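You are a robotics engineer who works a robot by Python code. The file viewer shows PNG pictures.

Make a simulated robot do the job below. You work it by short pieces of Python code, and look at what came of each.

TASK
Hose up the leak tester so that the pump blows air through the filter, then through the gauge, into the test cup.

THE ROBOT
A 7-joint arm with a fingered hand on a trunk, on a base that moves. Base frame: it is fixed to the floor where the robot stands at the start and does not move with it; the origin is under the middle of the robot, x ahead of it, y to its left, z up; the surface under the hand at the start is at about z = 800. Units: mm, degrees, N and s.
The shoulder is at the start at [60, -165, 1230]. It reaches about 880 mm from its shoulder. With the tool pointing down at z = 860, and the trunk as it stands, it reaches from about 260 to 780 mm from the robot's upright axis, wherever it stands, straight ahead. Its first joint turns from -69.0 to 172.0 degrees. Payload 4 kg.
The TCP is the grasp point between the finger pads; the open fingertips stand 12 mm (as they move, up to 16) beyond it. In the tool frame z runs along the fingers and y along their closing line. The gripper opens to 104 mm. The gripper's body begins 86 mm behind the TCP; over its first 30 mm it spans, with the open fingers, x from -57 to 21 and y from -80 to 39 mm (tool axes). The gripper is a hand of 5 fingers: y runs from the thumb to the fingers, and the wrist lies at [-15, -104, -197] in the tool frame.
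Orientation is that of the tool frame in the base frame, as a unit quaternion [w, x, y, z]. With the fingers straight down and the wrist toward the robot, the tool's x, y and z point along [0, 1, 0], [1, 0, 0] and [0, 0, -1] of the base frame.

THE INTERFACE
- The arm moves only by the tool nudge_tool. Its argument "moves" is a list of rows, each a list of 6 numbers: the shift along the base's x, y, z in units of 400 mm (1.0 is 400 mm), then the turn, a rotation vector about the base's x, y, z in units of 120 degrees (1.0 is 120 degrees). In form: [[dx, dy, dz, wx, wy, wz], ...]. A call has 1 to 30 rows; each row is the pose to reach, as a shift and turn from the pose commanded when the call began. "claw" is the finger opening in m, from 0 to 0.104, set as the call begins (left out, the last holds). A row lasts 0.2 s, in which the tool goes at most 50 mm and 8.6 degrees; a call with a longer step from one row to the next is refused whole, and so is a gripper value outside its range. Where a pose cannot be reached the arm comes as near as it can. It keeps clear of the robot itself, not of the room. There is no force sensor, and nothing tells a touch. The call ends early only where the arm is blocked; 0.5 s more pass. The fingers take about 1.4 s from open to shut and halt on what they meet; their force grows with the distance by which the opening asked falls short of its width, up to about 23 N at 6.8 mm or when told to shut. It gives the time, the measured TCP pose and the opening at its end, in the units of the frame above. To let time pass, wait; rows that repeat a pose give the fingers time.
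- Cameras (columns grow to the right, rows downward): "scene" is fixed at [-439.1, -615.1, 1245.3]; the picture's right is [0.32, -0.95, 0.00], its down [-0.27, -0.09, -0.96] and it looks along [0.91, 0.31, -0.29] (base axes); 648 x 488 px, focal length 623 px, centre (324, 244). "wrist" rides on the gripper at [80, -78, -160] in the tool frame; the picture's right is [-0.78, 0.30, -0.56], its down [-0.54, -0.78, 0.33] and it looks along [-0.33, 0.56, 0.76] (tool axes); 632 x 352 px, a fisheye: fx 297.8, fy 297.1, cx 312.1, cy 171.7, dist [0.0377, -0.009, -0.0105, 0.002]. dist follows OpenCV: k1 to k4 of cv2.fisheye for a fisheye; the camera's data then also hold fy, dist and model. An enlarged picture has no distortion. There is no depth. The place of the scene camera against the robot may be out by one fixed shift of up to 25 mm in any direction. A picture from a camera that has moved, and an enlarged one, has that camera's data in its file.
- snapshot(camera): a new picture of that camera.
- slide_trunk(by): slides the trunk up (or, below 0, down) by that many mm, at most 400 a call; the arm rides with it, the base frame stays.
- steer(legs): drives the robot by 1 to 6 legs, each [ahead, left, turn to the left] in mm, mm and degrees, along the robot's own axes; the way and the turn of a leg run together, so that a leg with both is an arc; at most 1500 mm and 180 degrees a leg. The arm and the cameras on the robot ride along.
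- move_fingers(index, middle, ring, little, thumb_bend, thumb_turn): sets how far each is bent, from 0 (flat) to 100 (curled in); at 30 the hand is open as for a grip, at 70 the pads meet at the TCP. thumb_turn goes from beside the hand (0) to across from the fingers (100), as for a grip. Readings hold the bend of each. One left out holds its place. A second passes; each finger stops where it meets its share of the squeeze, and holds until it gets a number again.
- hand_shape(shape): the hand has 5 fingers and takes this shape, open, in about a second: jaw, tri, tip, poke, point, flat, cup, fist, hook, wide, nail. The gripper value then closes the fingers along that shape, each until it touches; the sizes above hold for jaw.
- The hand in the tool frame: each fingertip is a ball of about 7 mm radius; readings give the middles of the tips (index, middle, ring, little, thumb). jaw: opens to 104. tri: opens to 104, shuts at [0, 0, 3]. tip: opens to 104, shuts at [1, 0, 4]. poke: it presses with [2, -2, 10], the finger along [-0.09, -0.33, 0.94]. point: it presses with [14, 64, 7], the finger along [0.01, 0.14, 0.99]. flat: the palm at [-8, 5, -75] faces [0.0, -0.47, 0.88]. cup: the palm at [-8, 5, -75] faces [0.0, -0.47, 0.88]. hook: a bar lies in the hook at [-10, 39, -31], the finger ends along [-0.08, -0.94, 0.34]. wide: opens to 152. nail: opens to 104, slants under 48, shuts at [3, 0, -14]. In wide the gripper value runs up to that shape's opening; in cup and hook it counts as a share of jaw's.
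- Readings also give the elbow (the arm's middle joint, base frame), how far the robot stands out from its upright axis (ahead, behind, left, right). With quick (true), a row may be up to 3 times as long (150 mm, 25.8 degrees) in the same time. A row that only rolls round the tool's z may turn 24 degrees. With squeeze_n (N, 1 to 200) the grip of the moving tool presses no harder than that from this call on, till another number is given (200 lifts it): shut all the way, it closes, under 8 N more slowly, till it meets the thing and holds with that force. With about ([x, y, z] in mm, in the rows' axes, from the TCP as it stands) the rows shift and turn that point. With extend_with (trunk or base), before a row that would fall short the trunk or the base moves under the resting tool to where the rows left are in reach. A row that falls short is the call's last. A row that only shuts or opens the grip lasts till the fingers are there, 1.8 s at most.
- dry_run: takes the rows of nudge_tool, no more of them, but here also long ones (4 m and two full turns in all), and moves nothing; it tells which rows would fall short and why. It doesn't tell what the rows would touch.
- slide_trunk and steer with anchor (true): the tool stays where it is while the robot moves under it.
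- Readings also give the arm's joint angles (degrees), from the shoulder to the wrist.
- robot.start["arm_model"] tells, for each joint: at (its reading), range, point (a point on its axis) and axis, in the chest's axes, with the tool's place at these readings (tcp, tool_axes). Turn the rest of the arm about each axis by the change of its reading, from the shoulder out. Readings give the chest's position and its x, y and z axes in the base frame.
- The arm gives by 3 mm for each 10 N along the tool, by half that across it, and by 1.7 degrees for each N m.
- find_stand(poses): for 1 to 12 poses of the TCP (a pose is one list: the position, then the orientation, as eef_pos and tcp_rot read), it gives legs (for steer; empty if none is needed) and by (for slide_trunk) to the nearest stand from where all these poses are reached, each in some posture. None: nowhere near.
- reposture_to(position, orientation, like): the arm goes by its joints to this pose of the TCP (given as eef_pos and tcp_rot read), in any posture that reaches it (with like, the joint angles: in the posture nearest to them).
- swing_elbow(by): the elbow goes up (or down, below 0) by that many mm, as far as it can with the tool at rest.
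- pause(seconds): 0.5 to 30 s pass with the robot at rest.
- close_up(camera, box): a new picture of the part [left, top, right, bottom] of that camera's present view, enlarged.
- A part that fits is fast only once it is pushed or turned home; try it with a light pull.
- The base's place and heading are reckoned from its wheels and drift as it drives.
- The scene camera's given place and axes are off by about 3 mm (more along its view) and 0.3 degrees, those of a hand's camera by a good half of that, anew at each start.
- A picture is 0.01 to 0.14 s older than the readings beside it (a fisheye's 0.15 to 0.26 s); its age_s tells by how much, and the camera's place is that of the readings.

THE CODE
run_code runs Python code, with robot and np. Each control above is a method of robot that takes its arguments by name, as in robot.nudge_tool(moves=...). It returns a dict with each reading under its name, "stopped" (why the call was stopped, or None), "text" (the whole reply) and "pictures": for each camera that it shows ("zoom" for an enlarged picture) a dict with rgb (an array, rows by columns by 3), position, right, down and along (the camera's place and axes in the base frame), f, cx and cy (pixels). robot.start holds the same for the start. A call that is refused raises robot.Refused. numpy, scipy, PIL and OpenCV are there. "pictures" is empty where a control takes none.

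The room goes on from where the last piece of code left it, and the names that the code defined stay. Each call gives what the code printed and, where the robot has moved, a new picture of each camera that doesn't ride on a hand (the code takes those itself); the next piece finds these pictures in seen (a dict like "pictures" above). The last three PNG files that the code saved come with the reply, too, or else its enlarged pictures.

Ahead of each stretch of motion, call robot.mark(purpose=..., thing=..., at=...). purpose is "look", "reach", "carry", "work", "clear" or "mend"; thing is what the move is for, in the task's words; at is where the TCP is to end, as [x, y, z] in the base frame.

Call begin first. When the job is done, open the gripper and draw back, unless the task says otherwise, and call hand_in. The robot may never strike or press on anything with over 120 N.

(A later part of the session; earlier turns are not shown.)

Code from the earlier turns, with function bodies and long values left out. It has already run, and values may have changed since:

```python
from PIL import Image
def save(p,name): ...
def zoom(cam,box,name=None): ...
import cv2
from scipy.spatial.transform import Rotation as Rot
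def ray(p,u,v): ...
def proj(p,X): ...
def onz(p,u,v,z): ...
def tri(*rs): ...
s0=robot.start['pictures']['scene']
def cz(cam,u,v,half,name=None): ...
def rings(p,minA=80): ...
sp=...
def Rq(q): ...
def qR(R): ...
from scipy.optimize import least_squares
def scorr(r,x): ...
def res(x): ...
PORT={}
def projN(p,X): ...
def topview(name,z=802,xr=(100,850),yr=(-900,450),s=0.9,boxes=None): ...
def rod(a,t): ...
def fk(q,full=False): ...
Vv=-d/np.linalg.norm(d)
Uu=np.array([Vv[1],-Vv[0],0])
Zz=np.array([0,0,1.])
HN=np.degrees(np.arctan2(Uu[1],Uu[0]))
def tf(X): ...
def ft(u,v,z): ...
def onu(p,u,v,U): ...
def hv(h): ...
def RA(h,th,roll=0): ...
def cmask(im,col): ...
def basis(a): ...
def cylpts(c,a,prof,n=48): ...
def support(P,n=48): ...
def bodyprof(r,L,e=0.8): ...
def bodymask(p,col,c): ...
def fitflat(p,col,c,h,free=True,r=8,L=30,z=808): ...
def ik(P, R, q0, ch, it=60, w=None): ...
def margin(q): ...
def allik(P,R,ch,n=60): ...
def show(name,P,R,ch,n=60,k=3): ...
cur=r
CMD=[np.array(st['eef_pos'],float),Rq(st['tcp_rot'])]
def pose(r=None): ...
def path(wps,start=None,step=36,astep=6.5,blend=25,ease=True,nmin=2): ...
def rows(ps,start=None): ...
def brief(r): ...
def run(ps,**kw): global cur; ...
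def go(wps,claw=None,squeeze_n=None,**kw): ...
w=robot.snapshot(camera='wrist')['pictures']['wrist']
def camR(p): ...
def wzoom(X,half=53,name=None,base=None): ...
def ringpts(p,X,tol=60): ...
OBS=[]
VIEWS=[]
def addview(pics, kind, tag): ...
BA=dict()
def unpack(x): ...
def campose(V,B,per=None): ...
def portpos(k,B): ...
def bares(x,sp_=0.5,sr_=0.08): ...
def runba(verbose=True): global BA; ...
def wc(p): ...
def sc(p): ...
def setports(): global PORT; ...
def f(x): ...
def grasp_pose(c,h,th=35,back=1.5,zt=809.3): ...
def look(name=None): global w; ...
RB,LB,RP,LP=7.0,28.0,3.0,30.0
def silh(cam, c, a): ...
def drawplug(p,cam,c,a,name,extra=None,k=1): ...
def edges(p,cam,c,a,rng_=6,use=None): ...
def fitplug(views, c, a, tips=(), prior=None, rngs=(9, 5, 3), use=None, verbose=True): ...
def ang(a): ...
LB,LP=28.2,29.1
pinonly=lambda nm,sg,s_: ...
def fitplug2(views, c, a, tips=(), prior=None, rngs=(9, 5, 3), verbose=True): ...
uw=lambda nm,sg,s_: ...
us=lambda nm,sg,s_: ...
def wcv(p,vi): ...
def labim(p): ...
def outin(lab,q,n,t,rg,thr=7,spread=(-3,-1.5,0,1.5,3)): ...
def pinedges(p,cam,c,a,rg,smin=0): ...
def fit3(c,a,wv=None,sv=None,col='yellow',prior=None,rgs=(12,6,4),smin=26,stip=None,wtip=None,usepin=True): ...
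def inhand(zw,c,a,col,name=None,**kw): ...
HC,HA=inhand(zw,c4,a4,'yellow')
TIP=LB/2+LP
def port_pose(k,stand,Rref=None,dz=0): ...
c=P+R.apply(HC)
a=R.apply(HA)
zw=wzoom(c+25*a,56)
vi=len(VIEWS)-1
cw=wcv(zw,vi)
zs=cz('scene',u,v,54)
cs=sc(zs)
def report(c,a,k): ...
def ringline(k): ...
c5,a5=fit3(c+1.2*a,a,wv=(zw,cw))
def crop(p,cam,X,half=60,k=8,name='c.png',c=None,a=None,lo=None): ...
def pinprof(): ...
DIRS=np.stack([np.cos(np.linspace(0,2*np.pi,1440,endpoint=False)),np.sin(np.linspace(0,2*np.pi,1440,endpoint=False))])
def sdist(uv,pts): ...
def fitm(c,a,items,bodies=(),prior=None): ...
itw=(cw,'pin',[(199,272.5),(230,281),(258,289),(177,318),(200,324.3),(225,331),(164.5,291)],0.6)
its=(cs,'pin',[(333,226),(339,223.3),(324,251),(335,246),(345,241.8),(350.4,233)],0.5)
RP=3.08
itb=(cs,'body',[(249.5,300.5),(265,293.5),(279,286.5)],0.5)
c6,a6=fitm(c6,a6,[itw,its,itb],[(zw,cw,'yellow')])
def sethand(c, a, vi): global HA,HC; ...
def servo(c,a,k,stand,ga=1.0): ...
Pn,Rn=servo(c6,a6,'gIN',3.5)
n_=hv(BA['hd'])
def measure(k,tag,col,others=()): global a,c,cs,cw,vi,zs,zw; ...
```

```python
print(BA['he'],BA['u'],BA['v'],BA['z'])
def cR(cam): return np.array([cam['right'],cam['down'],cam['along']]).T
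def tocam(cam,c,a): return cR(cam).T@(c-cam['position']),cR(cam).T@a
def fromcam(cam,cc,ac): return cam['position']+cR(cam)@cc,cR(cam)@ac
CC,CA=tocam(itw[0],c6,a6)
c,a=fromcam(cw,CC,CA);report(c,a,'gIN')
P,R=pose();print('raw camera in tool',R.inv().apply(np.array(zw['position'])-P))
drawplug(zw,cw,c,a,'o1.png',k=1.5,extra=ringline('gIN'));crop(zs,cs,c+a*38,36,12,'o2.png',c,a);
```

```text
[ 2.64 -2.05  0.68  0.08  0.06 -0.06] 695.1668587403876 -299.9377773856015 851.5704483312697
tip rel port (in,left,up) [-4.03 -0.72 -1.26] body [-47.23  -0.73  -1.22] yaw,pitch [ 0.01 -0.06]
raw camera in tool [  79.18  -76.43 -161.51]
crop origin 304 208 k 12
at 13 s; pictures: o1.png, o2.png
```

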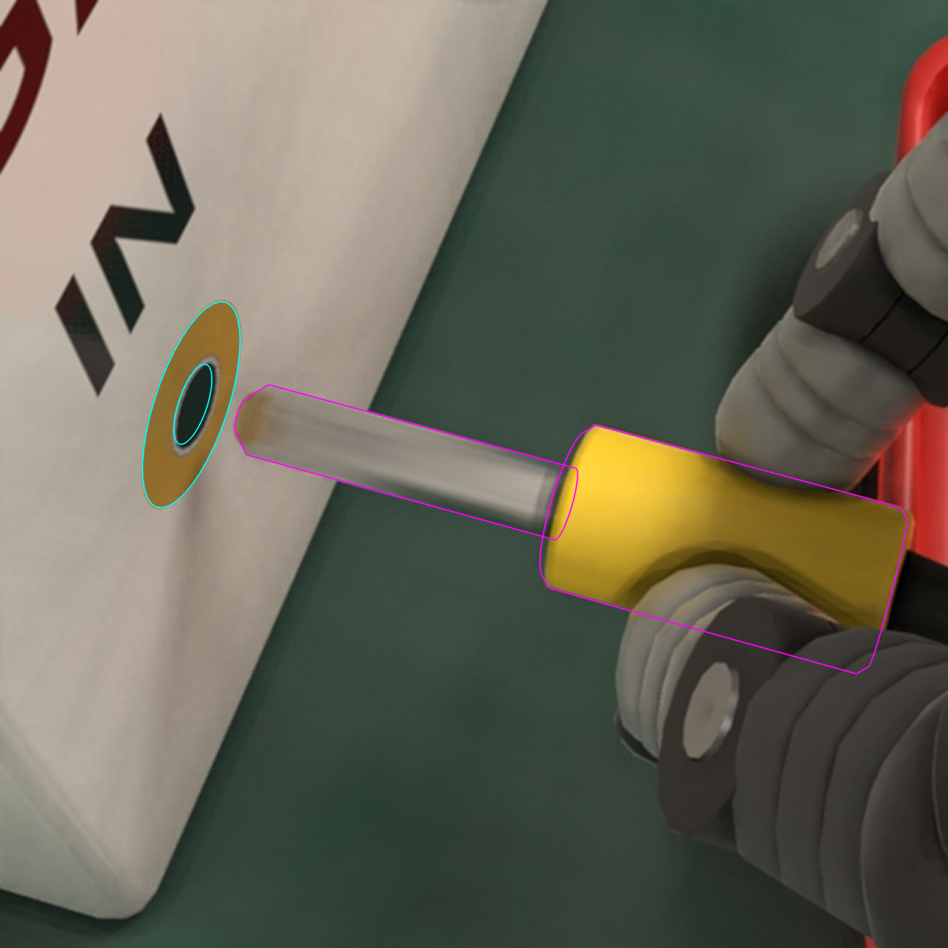

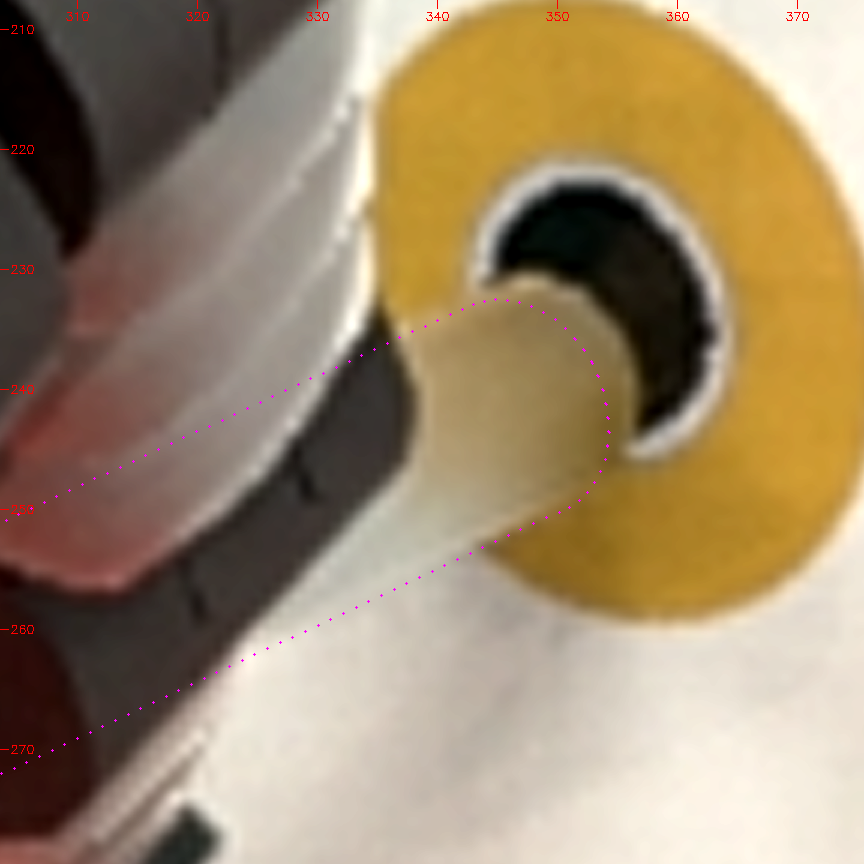

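```python
def pseudo(cam,c,a):
    S=silh(cam,c,a);pts=[proj(cam,s[3]) for s in S if s[0]=='pin'][::4]
    uv=projN(cam,cylpts(c,a,pinprof()));t=proj(cam,c+40*a)-proj(cam,c);pts.append(uv[np.argmax(uv@t)])
    return (cam,'pin',pts,0.7)
its=(cs,'pin',[(338,233.5),(346,230.3),(354,234),(356.7,241),(326,260),(343,253)],0.5)
itb=(cs,'body',[(256,306.5),(268,302),(282,295)],0.5)
c7,a7=fitm(c,a,[pseudo(cw,c,a),its,itb],[(zw,cw,'yellow')]);d=report(c7,a7,'gIN')
for V in VIEWS:
    pass
```

```text
res [ 0.2  1.   1.8 -0.4 -1.2 -1.9 -0.8]
   res [ 0.3  2.3  4.2  5.  -0.4  1.6]
   res [-1.6  0.8  0.3]
   res 0.7
tip rel port (in,left,up) [-4.1  -0.75 -0.7 ] body [-47.3   -0.5   -1.01] yaw,pitch [-0.33  0.42]
at 13 s; pictures: none, as the robot has not moved
```

```python
CC,CA=tocam(cw,c7,a7)
robot.mark(purpose='work',thing='push yellow plug into gauge IN',at=[float(x) for x in pose()[0]+33*n_])
l_=np.array([-n_[1],n_[0],0])
Pn=CMD[0]+0.65*l_+0.7*Zz;Rn=CMD[1]
run([(Pn+n_*s_,Rn) for s_ in (2,5,9,13)])
def measure(k,tag,col,others=(),ring=True):
    global zw,cw,zs,cs,vi,c,a
    look();c,a=fromcam(wc(w),CC,CA)
    zw=wzoom(c+22*a,56,base=wc(w))
    if ring:
        addview([(k,zw)]+[(o,wzoom(PORT[o])) for o in others] if ring is True else [(o,wzoom(PORT[o])) for o in others],'wrist',tag)
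        runba(False);setports();vi=len(VIEWS)-1;cw=wcv(zw,vi);print('per',BA['per'][vi])
    else: cw=wc(zw)
    c,a=fromcam(cw,CC,CA)
    u,v=proj(sc(s0),c+30*a);zs=cz('scene',u,v,54);cs=sc(zs)
    P,R=pose();print('raw camera in tool',R.inv().apply(np.array(zw['position'])-P))
    report(c,a,k)
    drawplug(zw,cw,c,a,'o1.png',k=1.5,extra=ringline(k));drawplug(zs,cs,c,a,'o2.png',k=1.5,extra=ringline(k))
measure('gIN','in1_gIN','yellow',['gOUT'],ring='others')
```

```text
t 14.5 stopped None | uvz [655.69 -47.75 856.6 ] err [-2.22  1.12  0.62] rot err [0.12 0.56 0.26] gap 9.7
  q [38.3, 19.2, -44.1, 81.0, -9.7, -109.4, 143.4] elbow [ 334.61 -180.37  983.  ] tips [1.3, 9.2, 3.1] [2.4, -11.9, 3.0] trunk [-725.0, 185.0] base [-1.8, 0.3, -0.1]
in1_gIN gOUT obs-pred px [-16.88  23.03] f 1700.2
per [ 0.37 -0.35  0.32 -0.05 -0.02  0.02]
raw camera in tool [  79.99  -77.25 -159.84]
tip rel port (in,left,up) [ 9.52 -0.48  0.2 ] body [-33.68  -0.3   -0.09] yaw,pitch [-0.24  0.39]
at 15 s; pictures: scene, o1.png, o2.png
```

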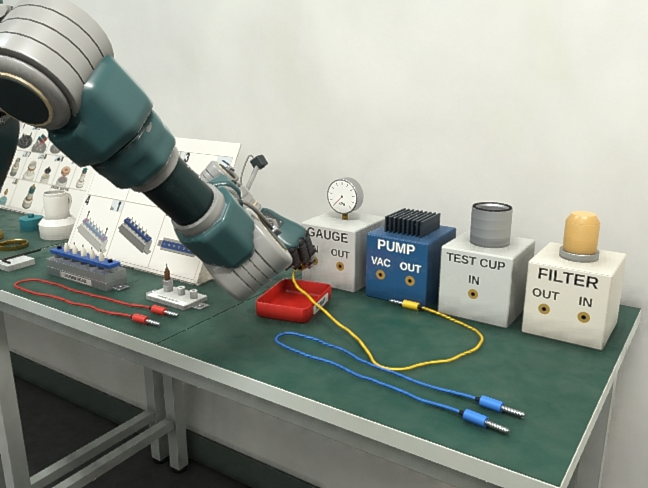

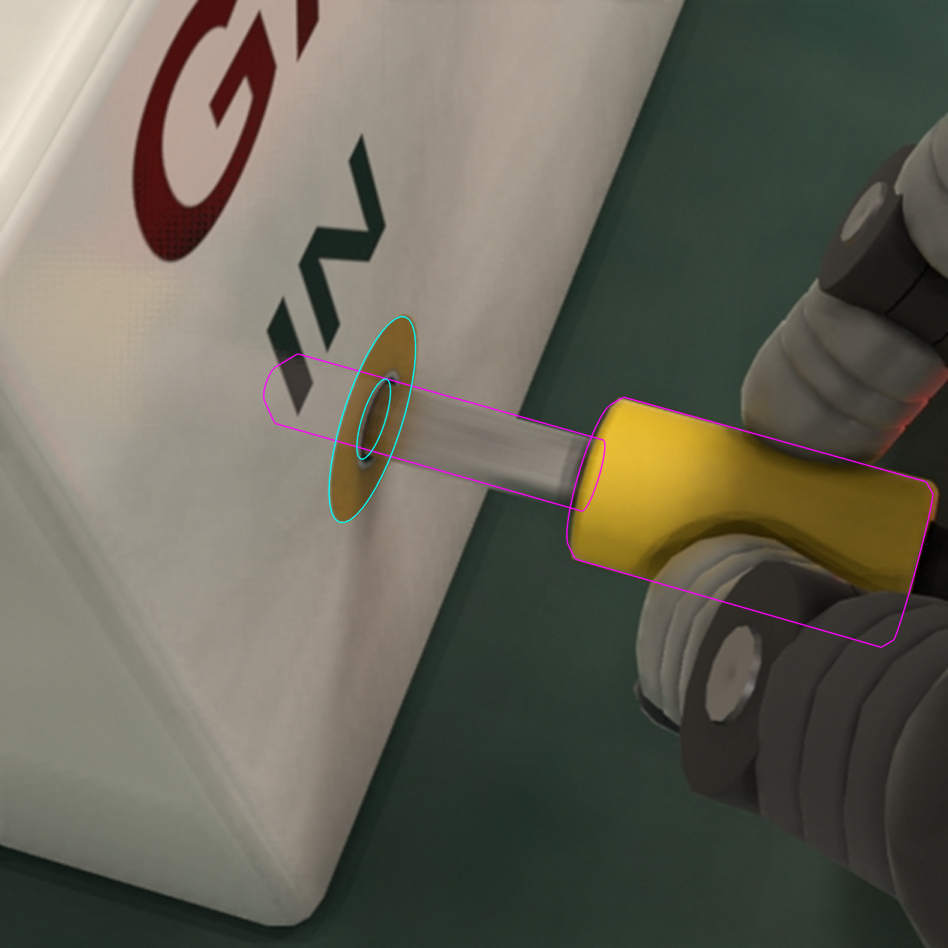

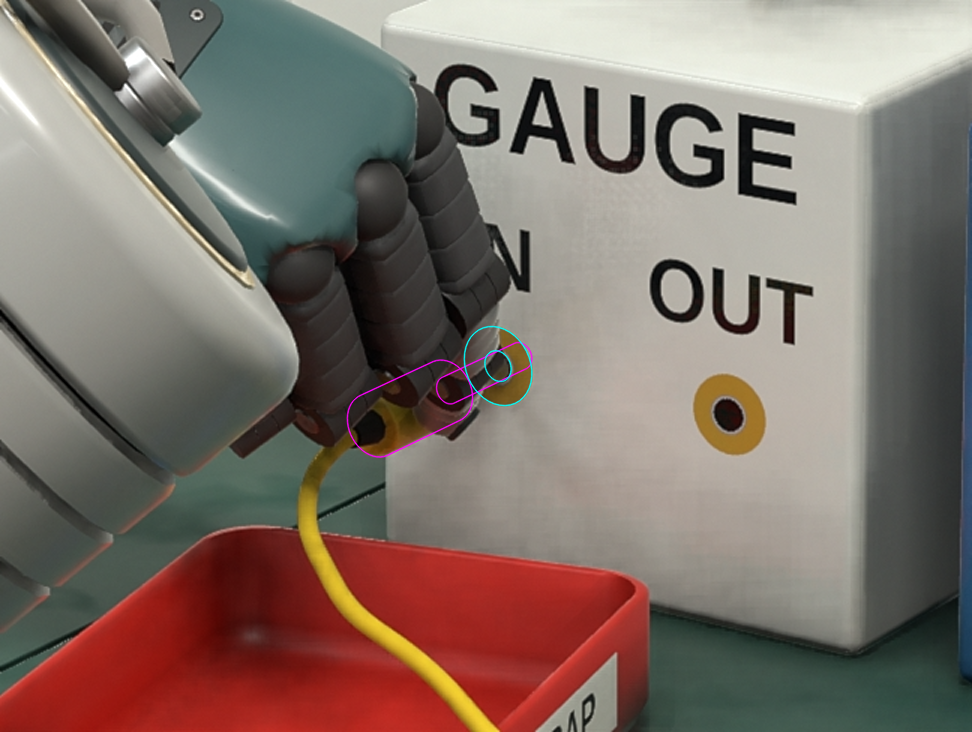

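```python
Pn=CMD[0]+0.2*l_
run([(Pn+n_*s_,Rn) for s_ in (4,9,14,18,21.5)])
look();c,a=fromcam(wc(w),CC,CA);report(c,a,'gIN')
zw=wzoom(c+12*a,56,base=wc(w));cw=wc(zw);save(zw,'o1.png');drawplug(zw,cw,c,a,'o2.png',k=1.5,extra=ringline('gIN'))
zz=wzoom(PORT['gOUT']);P_=ringpts(zz,PORT['gOUT']);print(None if P_ is None else P_.mean(0)-0.5-proj(wc(zz),PORT['gOUT']))
```

```text
t 16.0 stopped None | uvz [673.41 -46.99 857.2 ] err [-6.    1.7   1.22] rot err [0.15 0.3  0.04] gap 7.3
  q [40.4, 17.9, -43.8, 76.1, -9.8, -106.9, 142.8] elbow [ 341.67 -171.61  989.2 ] tips [1.2, 9.6, 2.3] [0.7, -10.7, 3.1] trunk [-725.0, 185.0] base [-2.0, 0.4, -0.1]
tip rel port (in,left,up) [26.56  1.19  0.35] body [-16.64   1.51  -0.07] yaw,pitch [-0.42  0.56]
[-7.45  9.27]
at 16 s; pictures: scene, o1.png, o2.png
```

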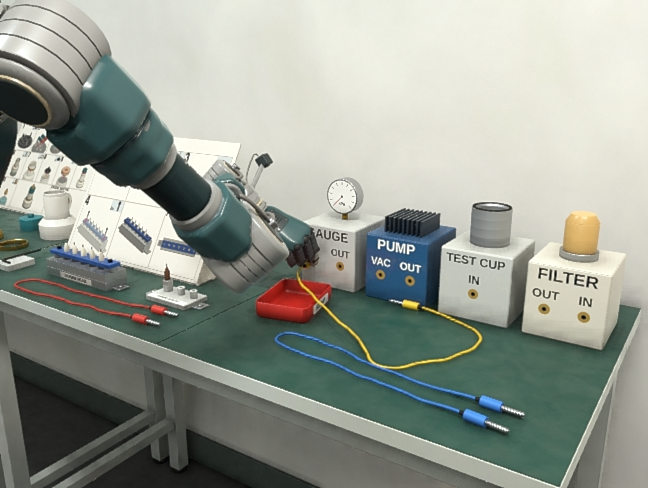

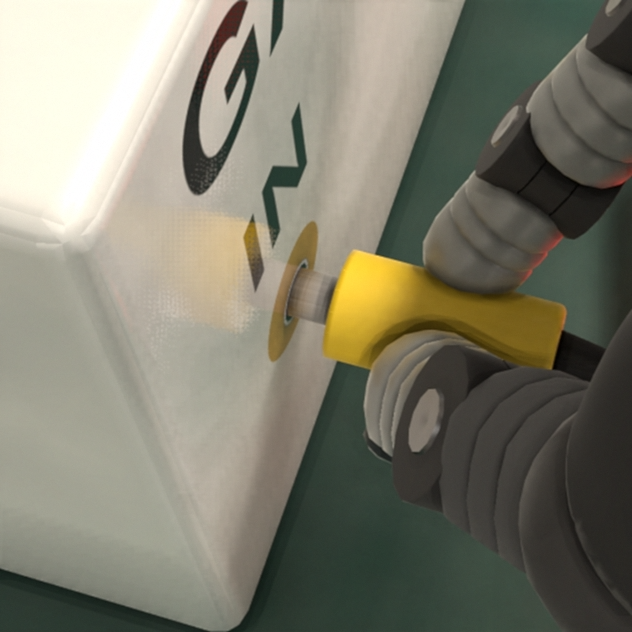

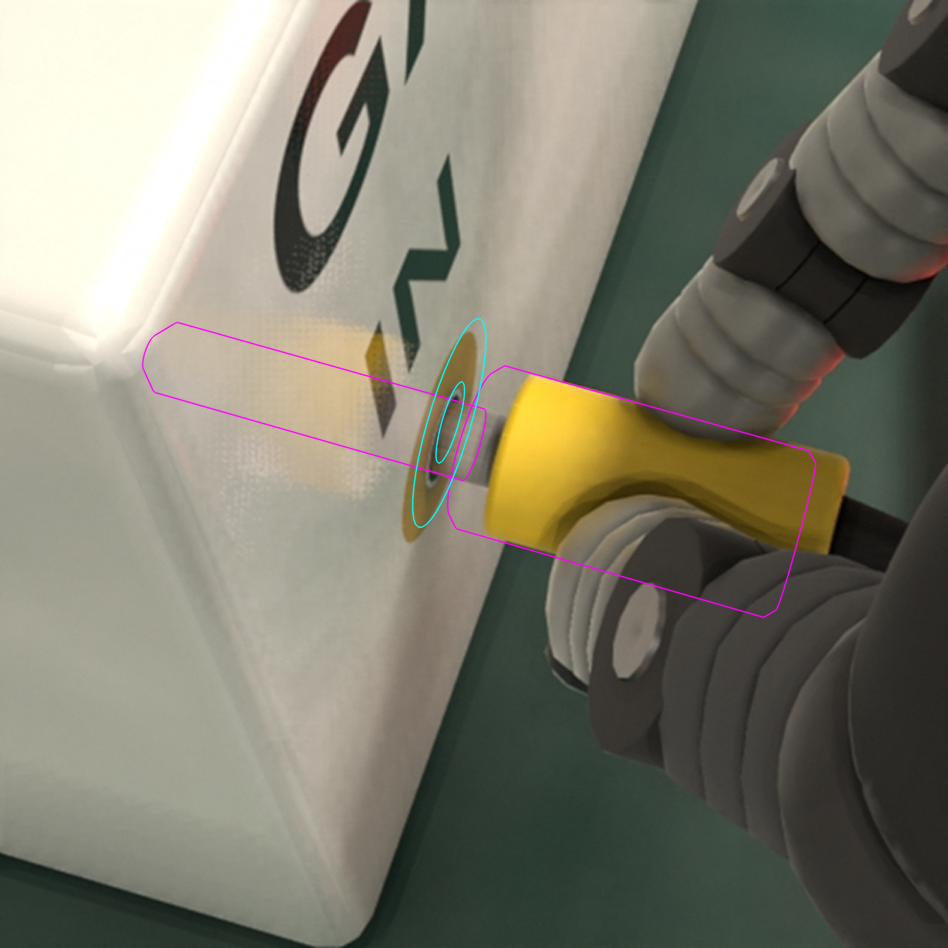

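```python
z=cz('scene',*sp['gOUT'],54,'o1.png');P_=ringpts(sc(z),PORT['gOUT']);print('scene gOUT shift px',P_.mean(0)-0.5-proj(sc(z),PORT['gOUT']))
def localize(k,extra=(),verbose=True):
    # camera correction of the present wrist view from the rings in sight, BA left as it is
    obs=[];n=hv(BA['hd'])
    for o in ([k] if isinstance(k,str) else k):
        p=wzoom(PORT[o],base=wc(w));Pp=ringpts(p,PORT[o],tol=80)
        if Pp is not None: obs.append((o,np.c_[(Pp[:,0]-p['cx'])/p['f'],(Pp[:,1]-p['cy'])/p['f'],np.ones(len(Pp))]))
    V=dict(kind='wrist',pos=np.array(w['position'],float),R=camR(w))
    def f(x):
        pos,Rm=campose(V,BA,x);o=[]
        for kk,D in obs:
            d=D@Rm.T;C=PORT[kk];t=((C-pos)@n)/(d@n);X=pos+d*t[:,None];rv=X-C;rr=np.linalg.norm(rv,axis=1)
            e=rv/rr[:,None];m=np.cross(np.cross(n,e),d);m/=np.linalg.norm(m,axis=1)[:,None]
            o+=list((rr-BA['r'])*np.abs((m*e).sum(1))/(np.linalg.norm(C-pos)*0.0009))
        return np.r_[o,x[:3]/0.7,x[3:]/0.1]
    x=least_squares(f,np.zeros(6)).x
    if verbose: print('rings',[o for o,_ in obs],'per',x)
    return x
def wcp(p,per):
    q=dict(p);pos,Rm=campose(dict(kind='wrist',pos=np.array(p['position'],float),R=camR(p)),BA,per)
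    q['position']=pos;q['right'],q['down'],q['along']=Rm.T;q['cx']=p['cx']-0.5;q['cy']=p['cy']-0.5;return q
per=localize('gOUT');cw=wcp(zw,per)
def depth(k,zw,cw,col,name='o2.png'):
    n=hv(BA['hd']);Pm=bodymask(zw,col,PORT[k]-20*n);Sb=support(Pm)+0.3
    def f(x):
        r=support(projN(cw,cylpts(PORT[k]-x[0]*n+x[1]*l_,n,bodyprof(RB,LB))))-Sb;return r
    s=least_squares(f,[20,0],loss='cauchy',f_scale=1.5);cc=PORT[k]-s.x[0]*n+s.x[1]*l_
    print('pin showing',s.x[0]-LB/2,'lateral',s.x[1],'med res',np.median(np.abs(s.fun)))
    if name: drawplug(zw,cw,cc,n,name,k=1.5,extra=ringline(k))
depth('gIN',zw,cw,'yellow')
```

```text
scene gOUT shift px [0.08 0.02]
rings ['gOUT'] per [-0.63 -0.8   0.59 -0.08  0.04 -0.02]
pin showing 5.835101335860701 lateral -0.17927263384405356 med res 0.8975742254471832
at 16 s; pictures: o1.png, o2.png
```

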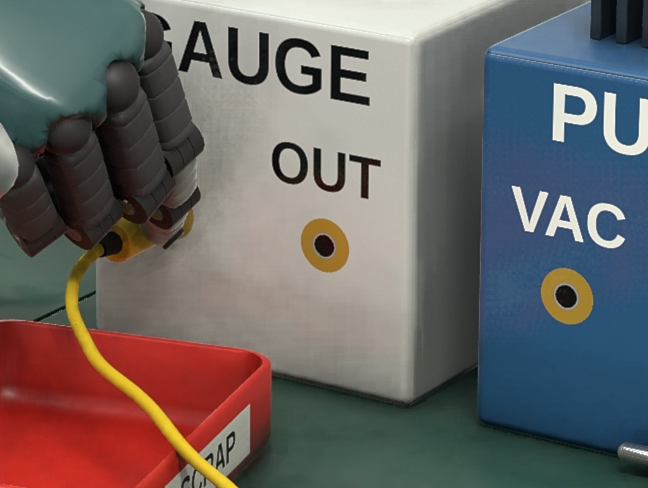

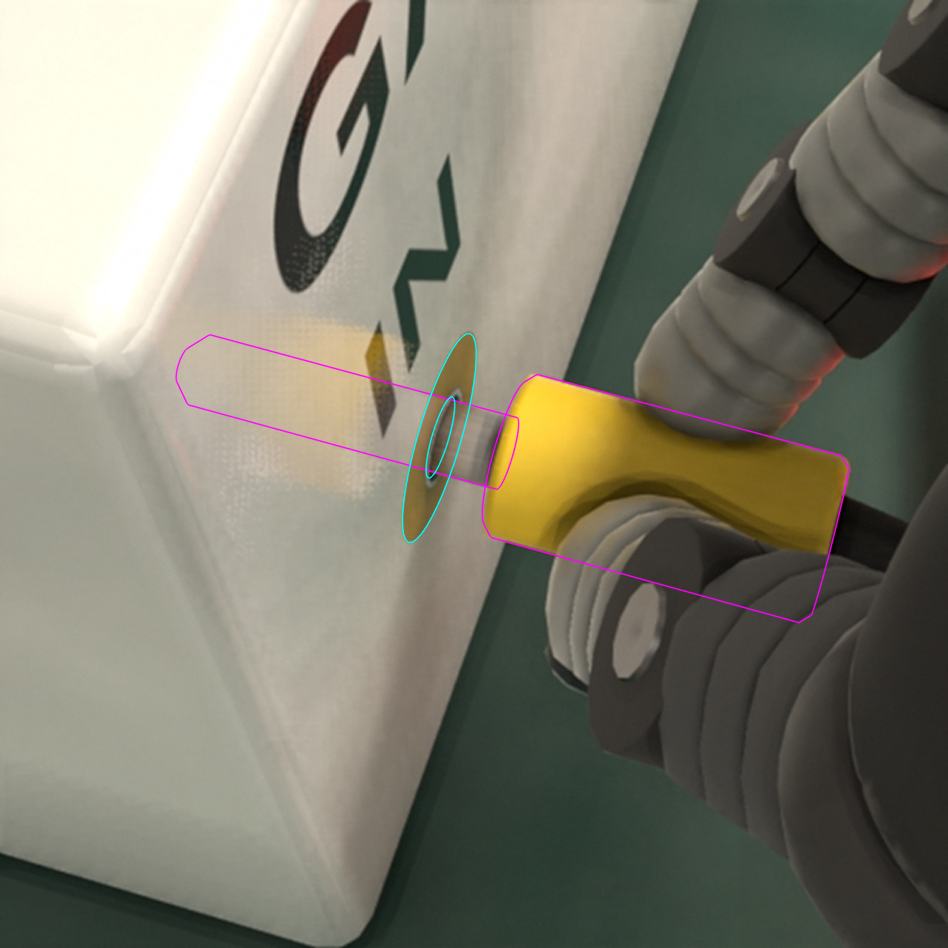

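```python
run([(CMD[0]+n_*s_,CMD[1]) for s_ in (1.3,2.5)])
def checkdepth(k,ref,col):
    global zw,cw
    look();per=localize(ref);zw=wzoom(PORT[k]-10*n_,56,base=wc(w));cw=wcp(zw,per)
    c,a=fromcam(cw,CC,CA);report(c,a,k);depth(k,zw,cw,col)
checkdepth('gIN','gOUT','yellow')
```

```text
t 16.6 stopped None | uvz [675.13 -46.83 856.2 ] err [-6.78  1.86  0.22] rot err [0.15 0.3  0.04] gap 7.3
  q [40.7, 17.8, -43.7, 75.5, -9.8, -106.6, 142.7] elbow [ 342.84 -170.98  988.4 ] tips [1.2, 9.6, 2.3] [0.7, -10.7, 3.1] trunk [-725.0, 185.0] base [-1.8, 0.3, -0.1]
rings ['gOUT'] per [ 0.14 -0.28  0.55 -0.04  0.01 -0.  ]
tip rel port (in,left,up) [27.85 -1.13 -0.65] body [-15.34  -0.88  -1.07] yaw,pitch [-0.33  0.57]
pin showing 4.246573018834729 lateral -0.5687714590608672 med res 1.119393174304328
at 17 s; pictures: scene, o2.png
```

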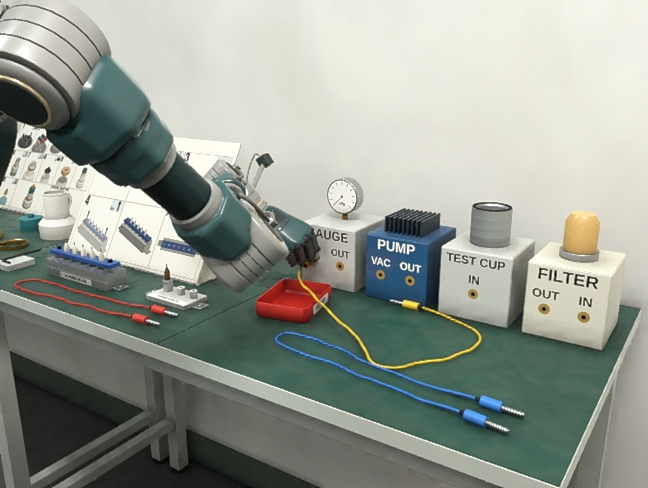

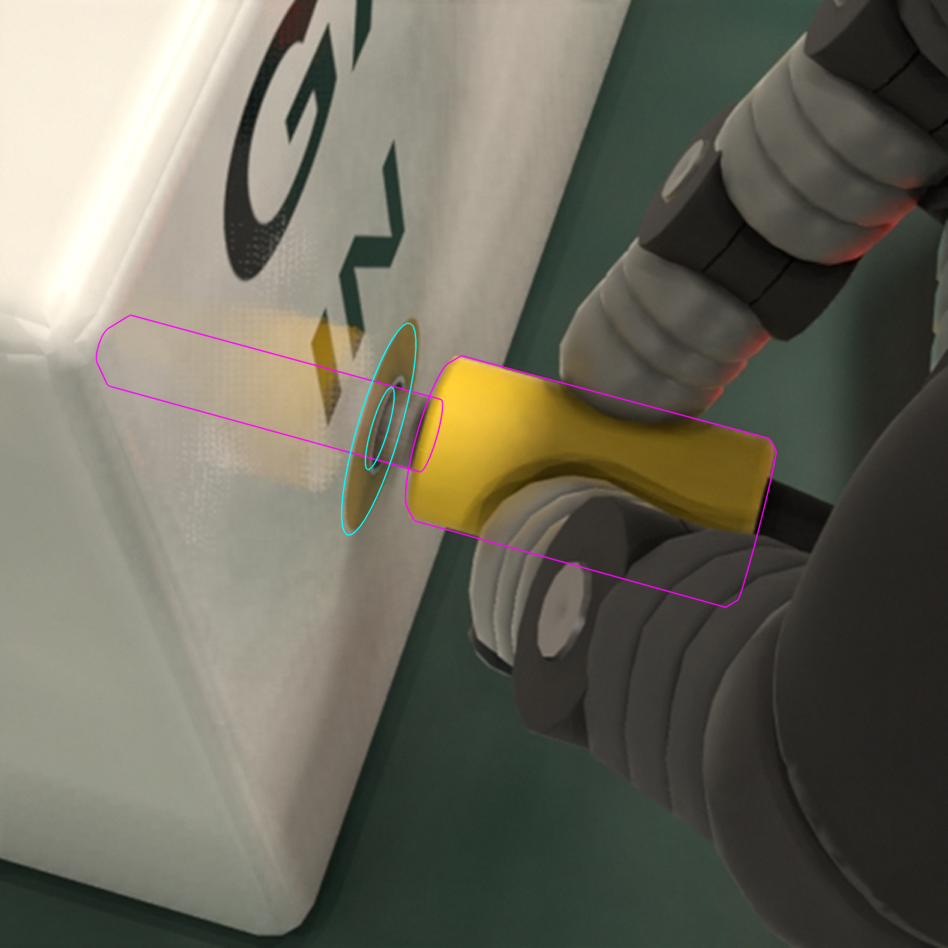

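```python
run([(CMD[0]+n_*s_,CMD[1]) for s_ in (2.5,4.8,6.5)])
checkdepth('gIN','gOUT','yellow');save(zw,'o1.png')
```

```text
t 17.6 stopped None | uvz [681.74 -47.52 858.9 ] err [-6.67  1.17  2.92] rot err [-0.03  0.08  0.11] gap 7.0
  q [41.5, 17.4, -43.5, 73.8, -9.8, -105.6, 142.4] elbow [ 343.9  -166.86  992.7 ] tips [0.5, 8.3, 2.3] [-3.0, -9.4, 2.0] trunk [-725.0, 185.0] base [-1.9, 0.3, -0.1]
rings ['gOUT'] per [-0.49 -0.16 -1.23  0.01 -0.12  0.1 ]
tip rel port (in,left,up) [34.1   0.38  2.5 ] body [-9.09  0.72  1.86] yaw,pitch [-0.45  0.85]
pin showing -2.693790911035318 lateral -1.958754365688868 med res 5.507006573975417
at 18 s; pictures: scene, o2.png, o1.png
```

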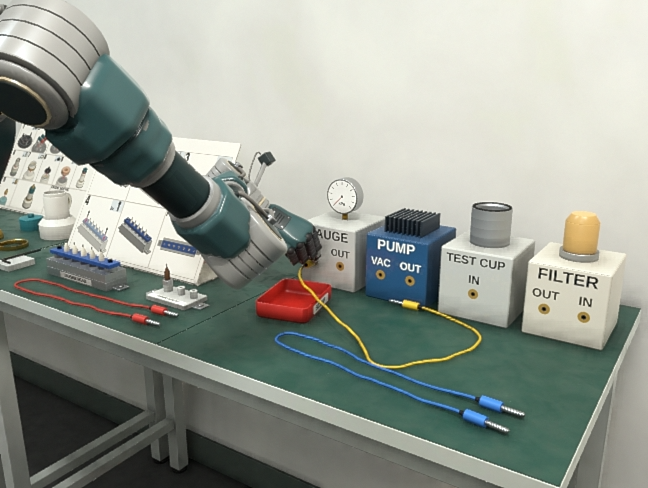

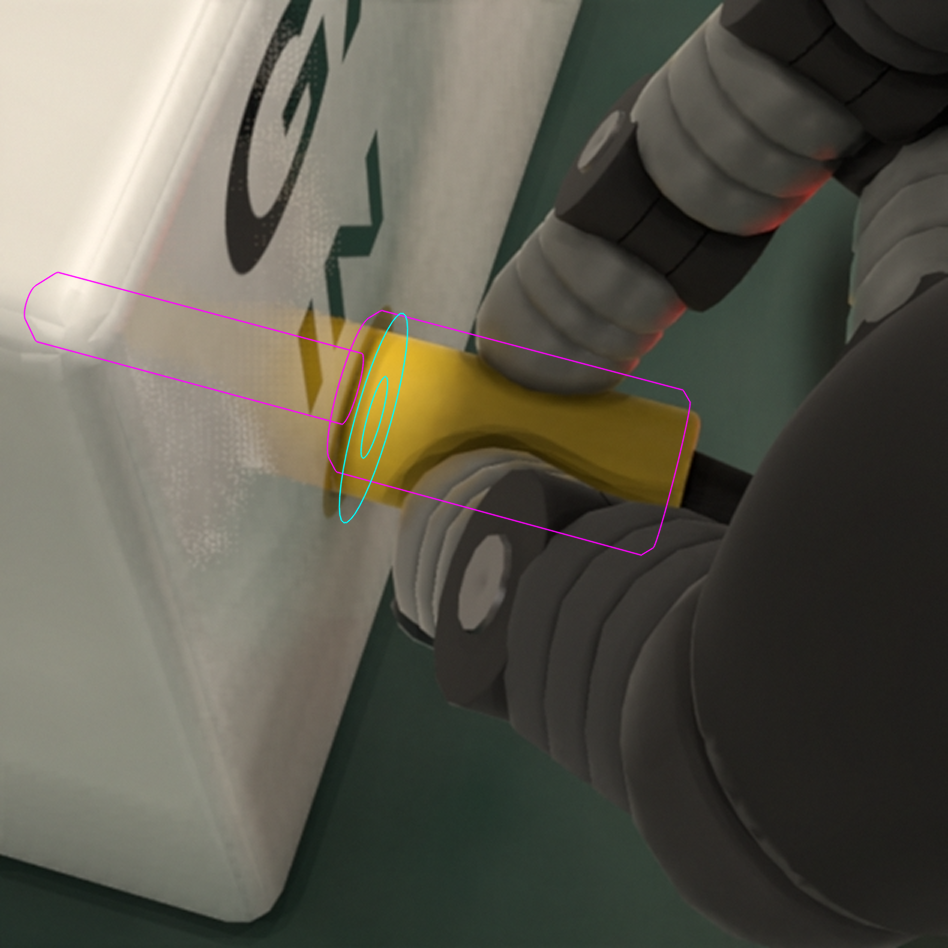

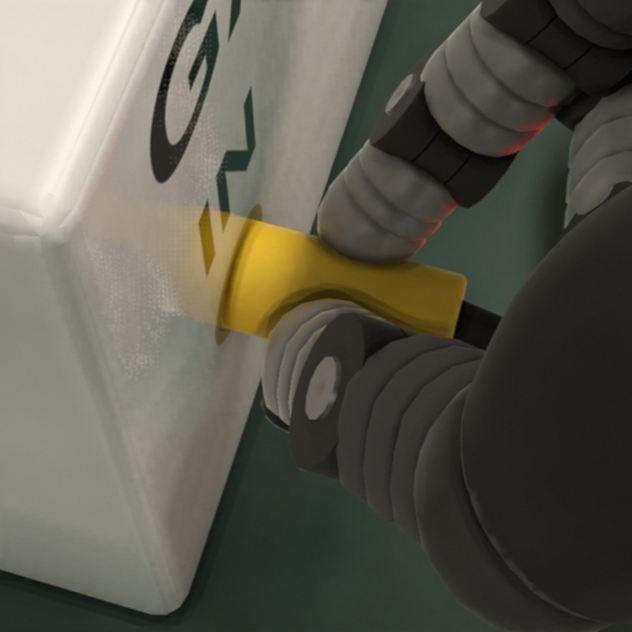

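```python
run([(CMD[0]-n_*s_+[0,0,0.5],CMD[1]) for s_ in (5,9.5)])
look();zw=wzoom(PORT['gIN']-10*n_,53,'o1.png',base=wc(w))
z=cz('scene',420,325,80,'o2.png')
```

```text
t 18.5 stopped None | uvz [680.17 -47.85 858.6 ] err [1.26 0.84 2.12] rot err [-0.16 -0.01  0.08] gap 9.3
  q [40.7, 17.8, -43.4, 75.6, -10.3, -106.3, 142.6] elbow [ 342.81 -173.17  992.8 ] tips [0.3, 8.9, 3.4] [0.5, -11.6, 1.8] trunk [-725.0, 185.0] base [-1.4, 0.2, -0.1]
at 18 s; pictures: scene, o1.png, o2.png
```

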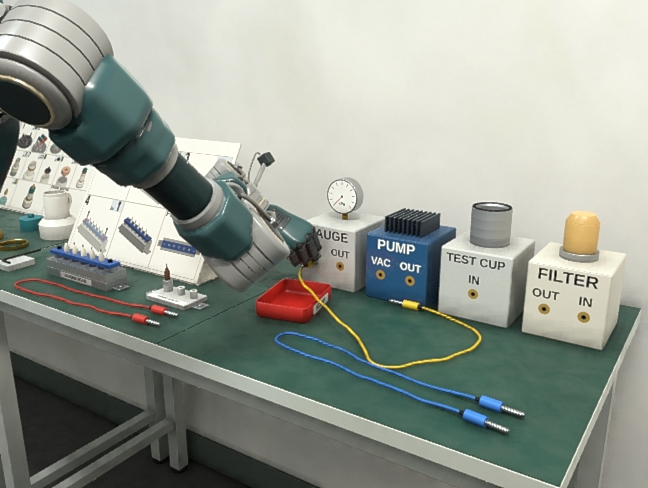

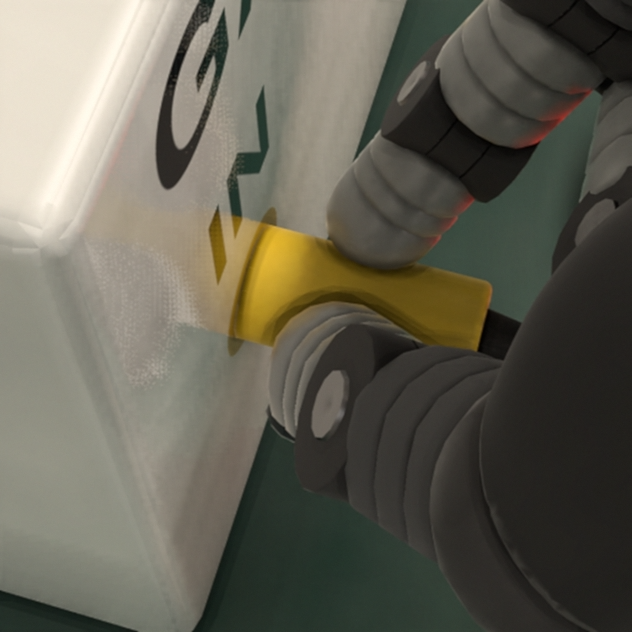

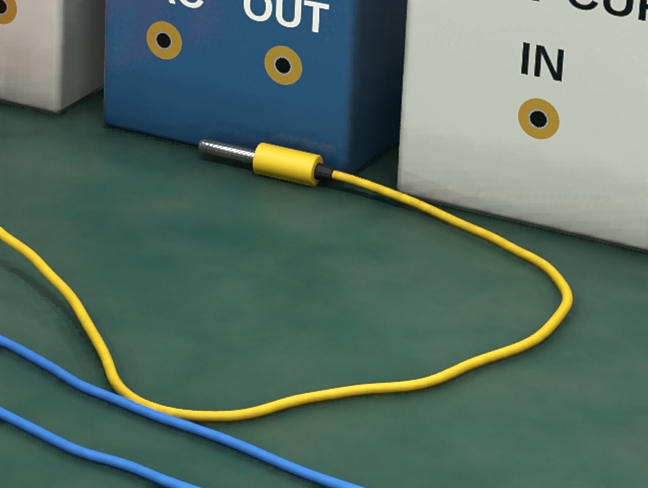

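```python
z=cz('scene',404,304,54);zc=sc(z);save(z,'o1.png')
c0=onz(zc,*proj(zc,onz(sc(s0),410,305,808.5)),808.5)
Pm=bodymask(zc,'yellow',c0);print(Pm.mean(0))
x,e=fitflat(zc,'yellow',onz(zc,*Pm.mean(0),808.5),75,free=False,r=7,L=28.2,z=808.5);print(x,e,tf(np.array([x[0],x[1],808.5])),x[2]-HN)
cB=np.array([x[0],x[1],808.5]);drawplug(z,zc,cB,hv(x[2]),'o1.png',k=1.5)
save(w,'w.png')
zz=wzoom(cB,45,base=wc(w));drawplug(zz,wc(zz),cB,hv(x[2]),'o2.png')
```

```text
[363.23 248.64]
[ 595.53 -433.85   76.08] 0.7158268294576524 [ 688.36 -262.76  808.5 ] 91.26587539400644
at 18 s; pictures: o1.png, w.png, o2.png
```

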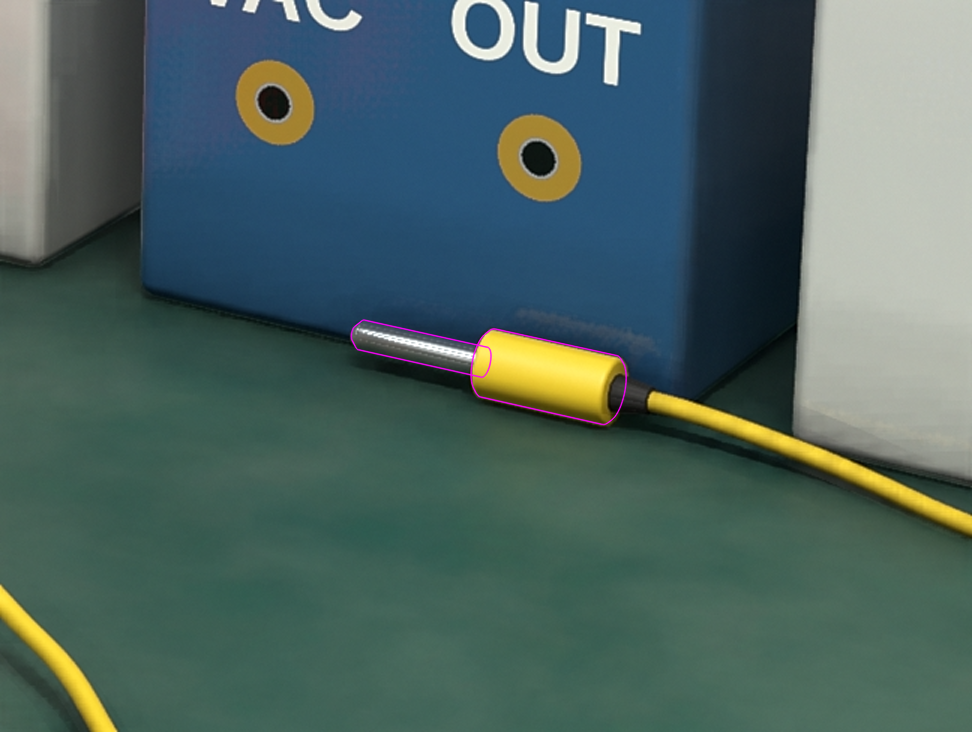

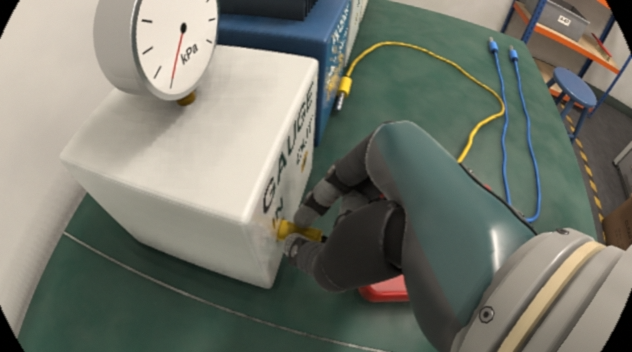

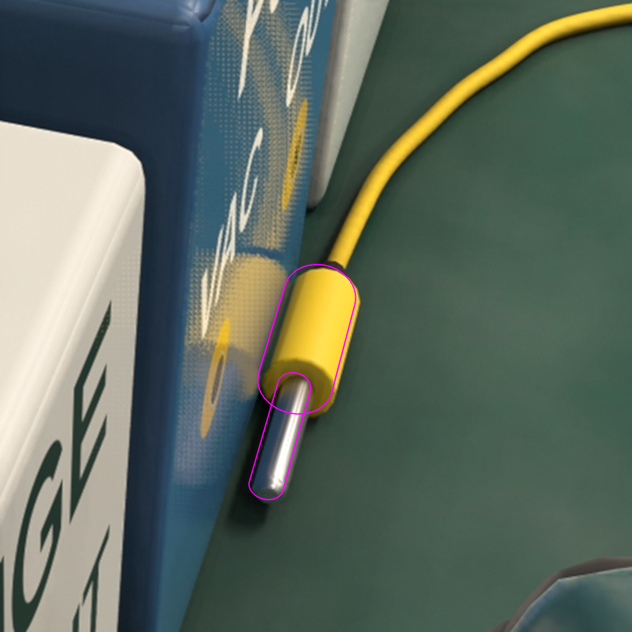

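```python
czz=wc(zz)
for uv in((399,418),(340,258),(355,222),(372,190),(400,152),(450,105),(520,52)): print(tf(onz(czz,*uv,804.5)))
for uv in((652,402),(700,416),(750,433),(800,452),(880,487),(960,523)): print('s',tf(onz(zc,uv[0]/1.5,uv[1]/1.5,804.5)),tf(onz(zc,uv[0]/1.5,uv[1]/1.5,807)))
print('pump right edge',tf(onu(zc,690/1.5,200/1.5,698)),'cup left edge',tf(onu(zc,806/1.5,200/1.5,698)))
Rh=RA(HN+90,0,roll=-1.5)
print(Rh.apply([0.2,57.7,2.9]),Rh.apply([-0.1,-58.5,2.3]))
tv=topview('top.png',z=804,xr=(150,750),yr=(-850,-50),s=1.3,boxes=[[240,250,440,400],[400,250,600,400],[270,320,470,470],[430,320,630,470]])
```

```text
[ 667.92 -250.64  804.5 ]
[ 687.45 -294.28  804.5 ]
[ 686.72 -306.85  804.5 ]
[ 685.32 -318.67  804.5 ]
[ 682.   -333.77  804.5 ]
[ 674.48 -354.41  804.5 ]
[ 662.54 -380.06  804.5 ]
s [ 696.21 -282.08  804.5 ] [ 690.68 -284.54  807.  ]
s [ 694.87 -293.11  804.5 ] [ 689.35 -295.51  807.  ]
s [ 692.37 -304.96  804.5 ] [ 686.86 -307.28  807.  ]
s [ 688.98 -317.03  804.5 ] [ 683.49 -319.29  807.  ]
s [ 681.61 -336.81  804.5 ] [ 676.17 -338.95  807.  ]
s [ 674.02 -356.18  804.5 ] [ 668.62 -358.21  807.  ]
pump right edge [ 698.   -287.37  848.11] cup left edge [ 698.   -311.69  853.13]
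[ 55.79 -14.93  -1.39] [-56.41  15.2   -3.83]
at 18 s; pictures: top.png
```

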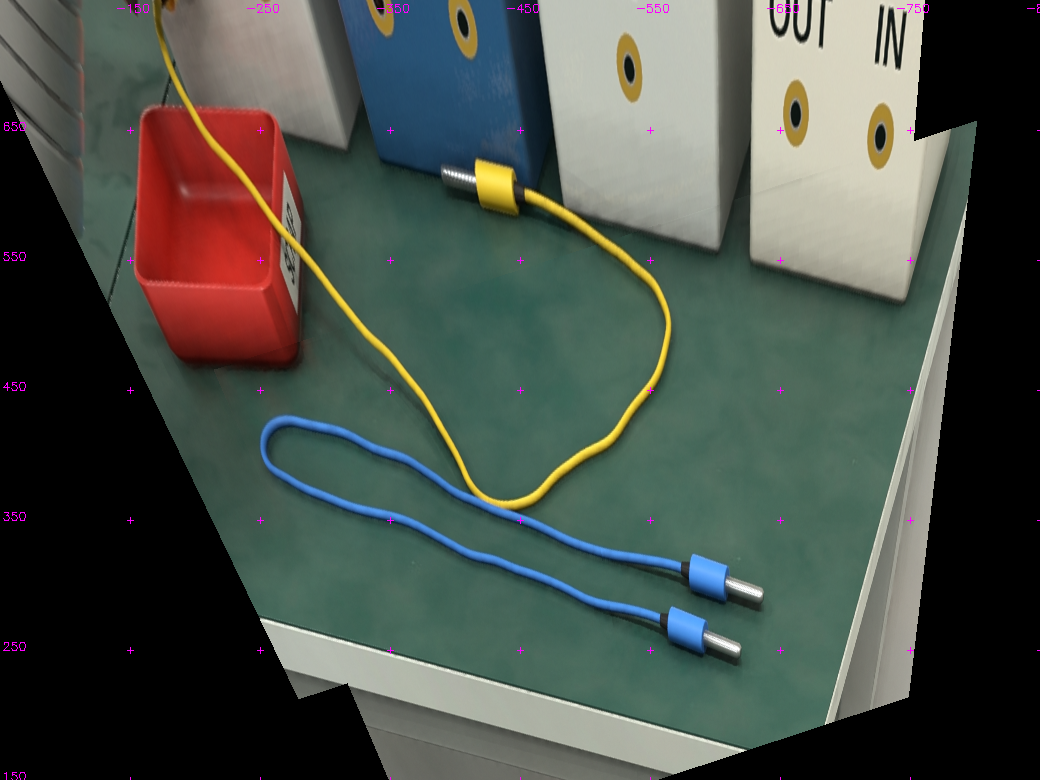

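```python
Rh=RA(HN+90,0,roll=2.0);IDX=np.array([0.2,57.7,2.9])
Ph=ft(697.5,-300.5,809.5)-Rh.apply(IDX);print(tf(Ph))
robot.mark(purpose='clear',thing='yellow plug in gauge IN',at=[float(x) for x in CMD[0]-45*n_+[0,0,45]])
Pc_,Rc_=CMD[0].copy(),CMD[1]
ps=[(Pc_,Rc_),(Pc_,Rc_)]+path([(Pc_-14*n_+[0,0,16],Rc_),(Pc_-55*n_+[0,0,50]-15*l_,Rc_)],step=26)
ps2=path([(ft(600,-190,915),RA(HN+50,18)),(Ph-22*Uu+[0,0,75],Rh),(Ph-3*Uu+[0,0,32],Rh)],start=ps[-1],step=36,astep=7.5)
print(len(ps),len(ps2),robot.dry_run(moves=rows(ps+ps2))['text'][:200])
run(ps,claw=0.104)
robot.mark(purpose='mend',thing='yellow hose, its loose plug lies against the pump',at=[float(x) for x in Ph])
run(ps2)
look('w.png');P,R=pose();print('index tip',tf(P+R.apply(cur['fingertips'][0])),'thumb',tf(P+R.apply(cur['fingertips'][4])))
zz=wzoom(ft(695,-300,820),60,'o1.png',base=wc(w))
z=cz('scene',*sp['gIN'],54,'o2.png')
```

```text
[ 639.94 -300.7   814.41]
7 17 every row is in reach
fingertips at the last pose, as now bent (base frame): [[543.0, -457.0, 843.0], [531.0, -463.0, 898.0], [524.0, -479.0, 906.0], [520.0, -490.0, 912.0], [524.0, -452.0, 844.0]]
t 25.2 stopped None | uvz [622.69 -63.24 906.8 ] err [-1.2   0.4   0.32] rot err [0.09 0.17 0.14] gap 97.8
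  q [29.3, 13.2, -27.7, 95.3, -27.2, -115.2, 126.1] elbow [ 290.7  -163.27  947.1 ] tips [-0.2, 58.3, 1.6] [-0.4, -58.7, 0.9] trunk [-725.0, 185.0] base [-1.8, 0.3, -0.1]
t 28.9 stopped None | uvz [ 634.38 -299.52  847.1 ] err [-2.56  1.18  0.69] rot err [-0.1  -0.02  0.23] gap 97.8
  q [9.9, 54.8, -6.6, 89.6, 42.9, -61.0, 21.1] elbow [ 227.14 -398.32 1037.8 ] tips [-0.2, 58.3, 1.6] [-0.4, -58.7, 0.9] trunk [-725.0, 185.0] base [-1.8, 0.3, -0.1]
index tip [ 692.59 -299.49  843.52] thumb [ 575.68 -300.16  848.2 ]
at 29 s; pictures: scene, w.png, o1.png, o2.png
```

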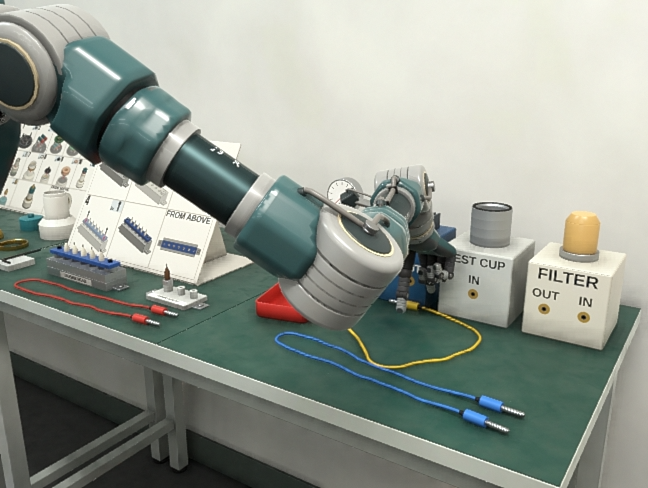

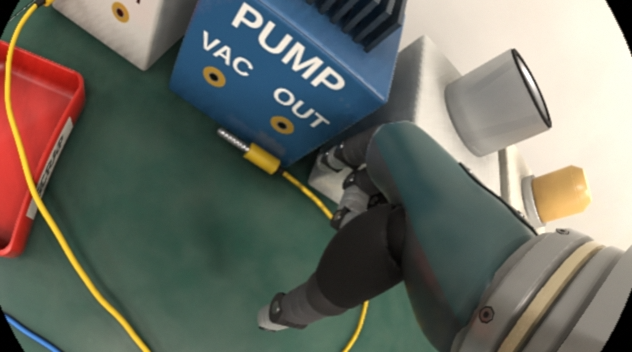

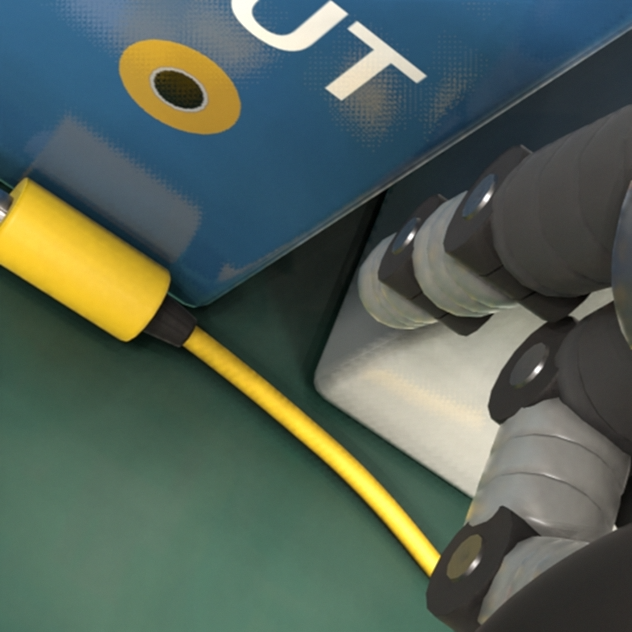

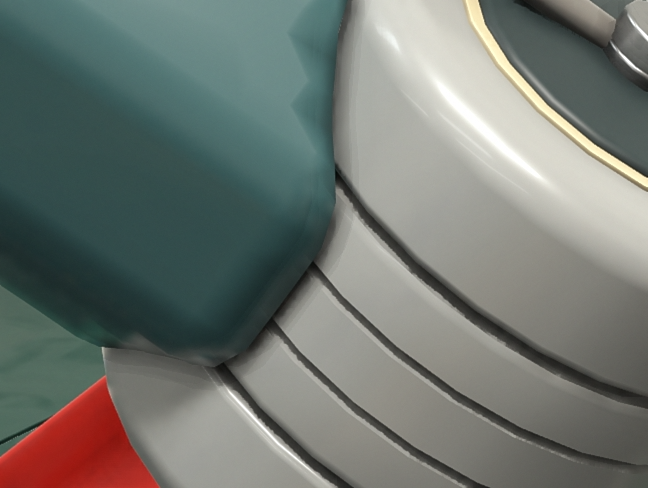

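```python
Pb=CMD[0]+4.6*Uu-0.6*Vv;Rb=CMD[1]
ps=[(Pb+[0,0,dz],Rb) for dz in(-6,-17,-27,-33,-34.2)]
Pb2=ps[-1][0]
ps+=[(Pb2-Uu*s_,Rb) for s_ in(2,8,18,30,42,54,64,70)]
run(ps)
look('w.png');P,R=pose();print('index tip',tf(P+R.apply(cur['fingertips'][0])),'thumb',tf(P+R.apply(cur['fingertips'][4])))
zz=wzoom(ft(640,-280,808),75,'o1.png',base=wc(w))
```

```text
t 31.9 stopped None | uvz [ 569.53 -300.33  811.9 ] err [-2.01  0.97 -0.31] rot err [-0.22 -0.25  0.07] gap 97.9
  q [-8.3, 57.0, 0.0, 99.0, 39.9, -54.6, 28.2] elbow [ 167.81 -419.08 1046.2 ] tips [-0.2, 58.3, 1.6] [-0.4, -58.7, 0.9] trunk [-725.0, 185.0] base [-1.8, 0.3, -0.1]
index tip [ 627.76 -300.47  808.57] thumb [ 510.83 -300.8   812.74]
at 32 s; pictures: scene, w.png, o1.png
```

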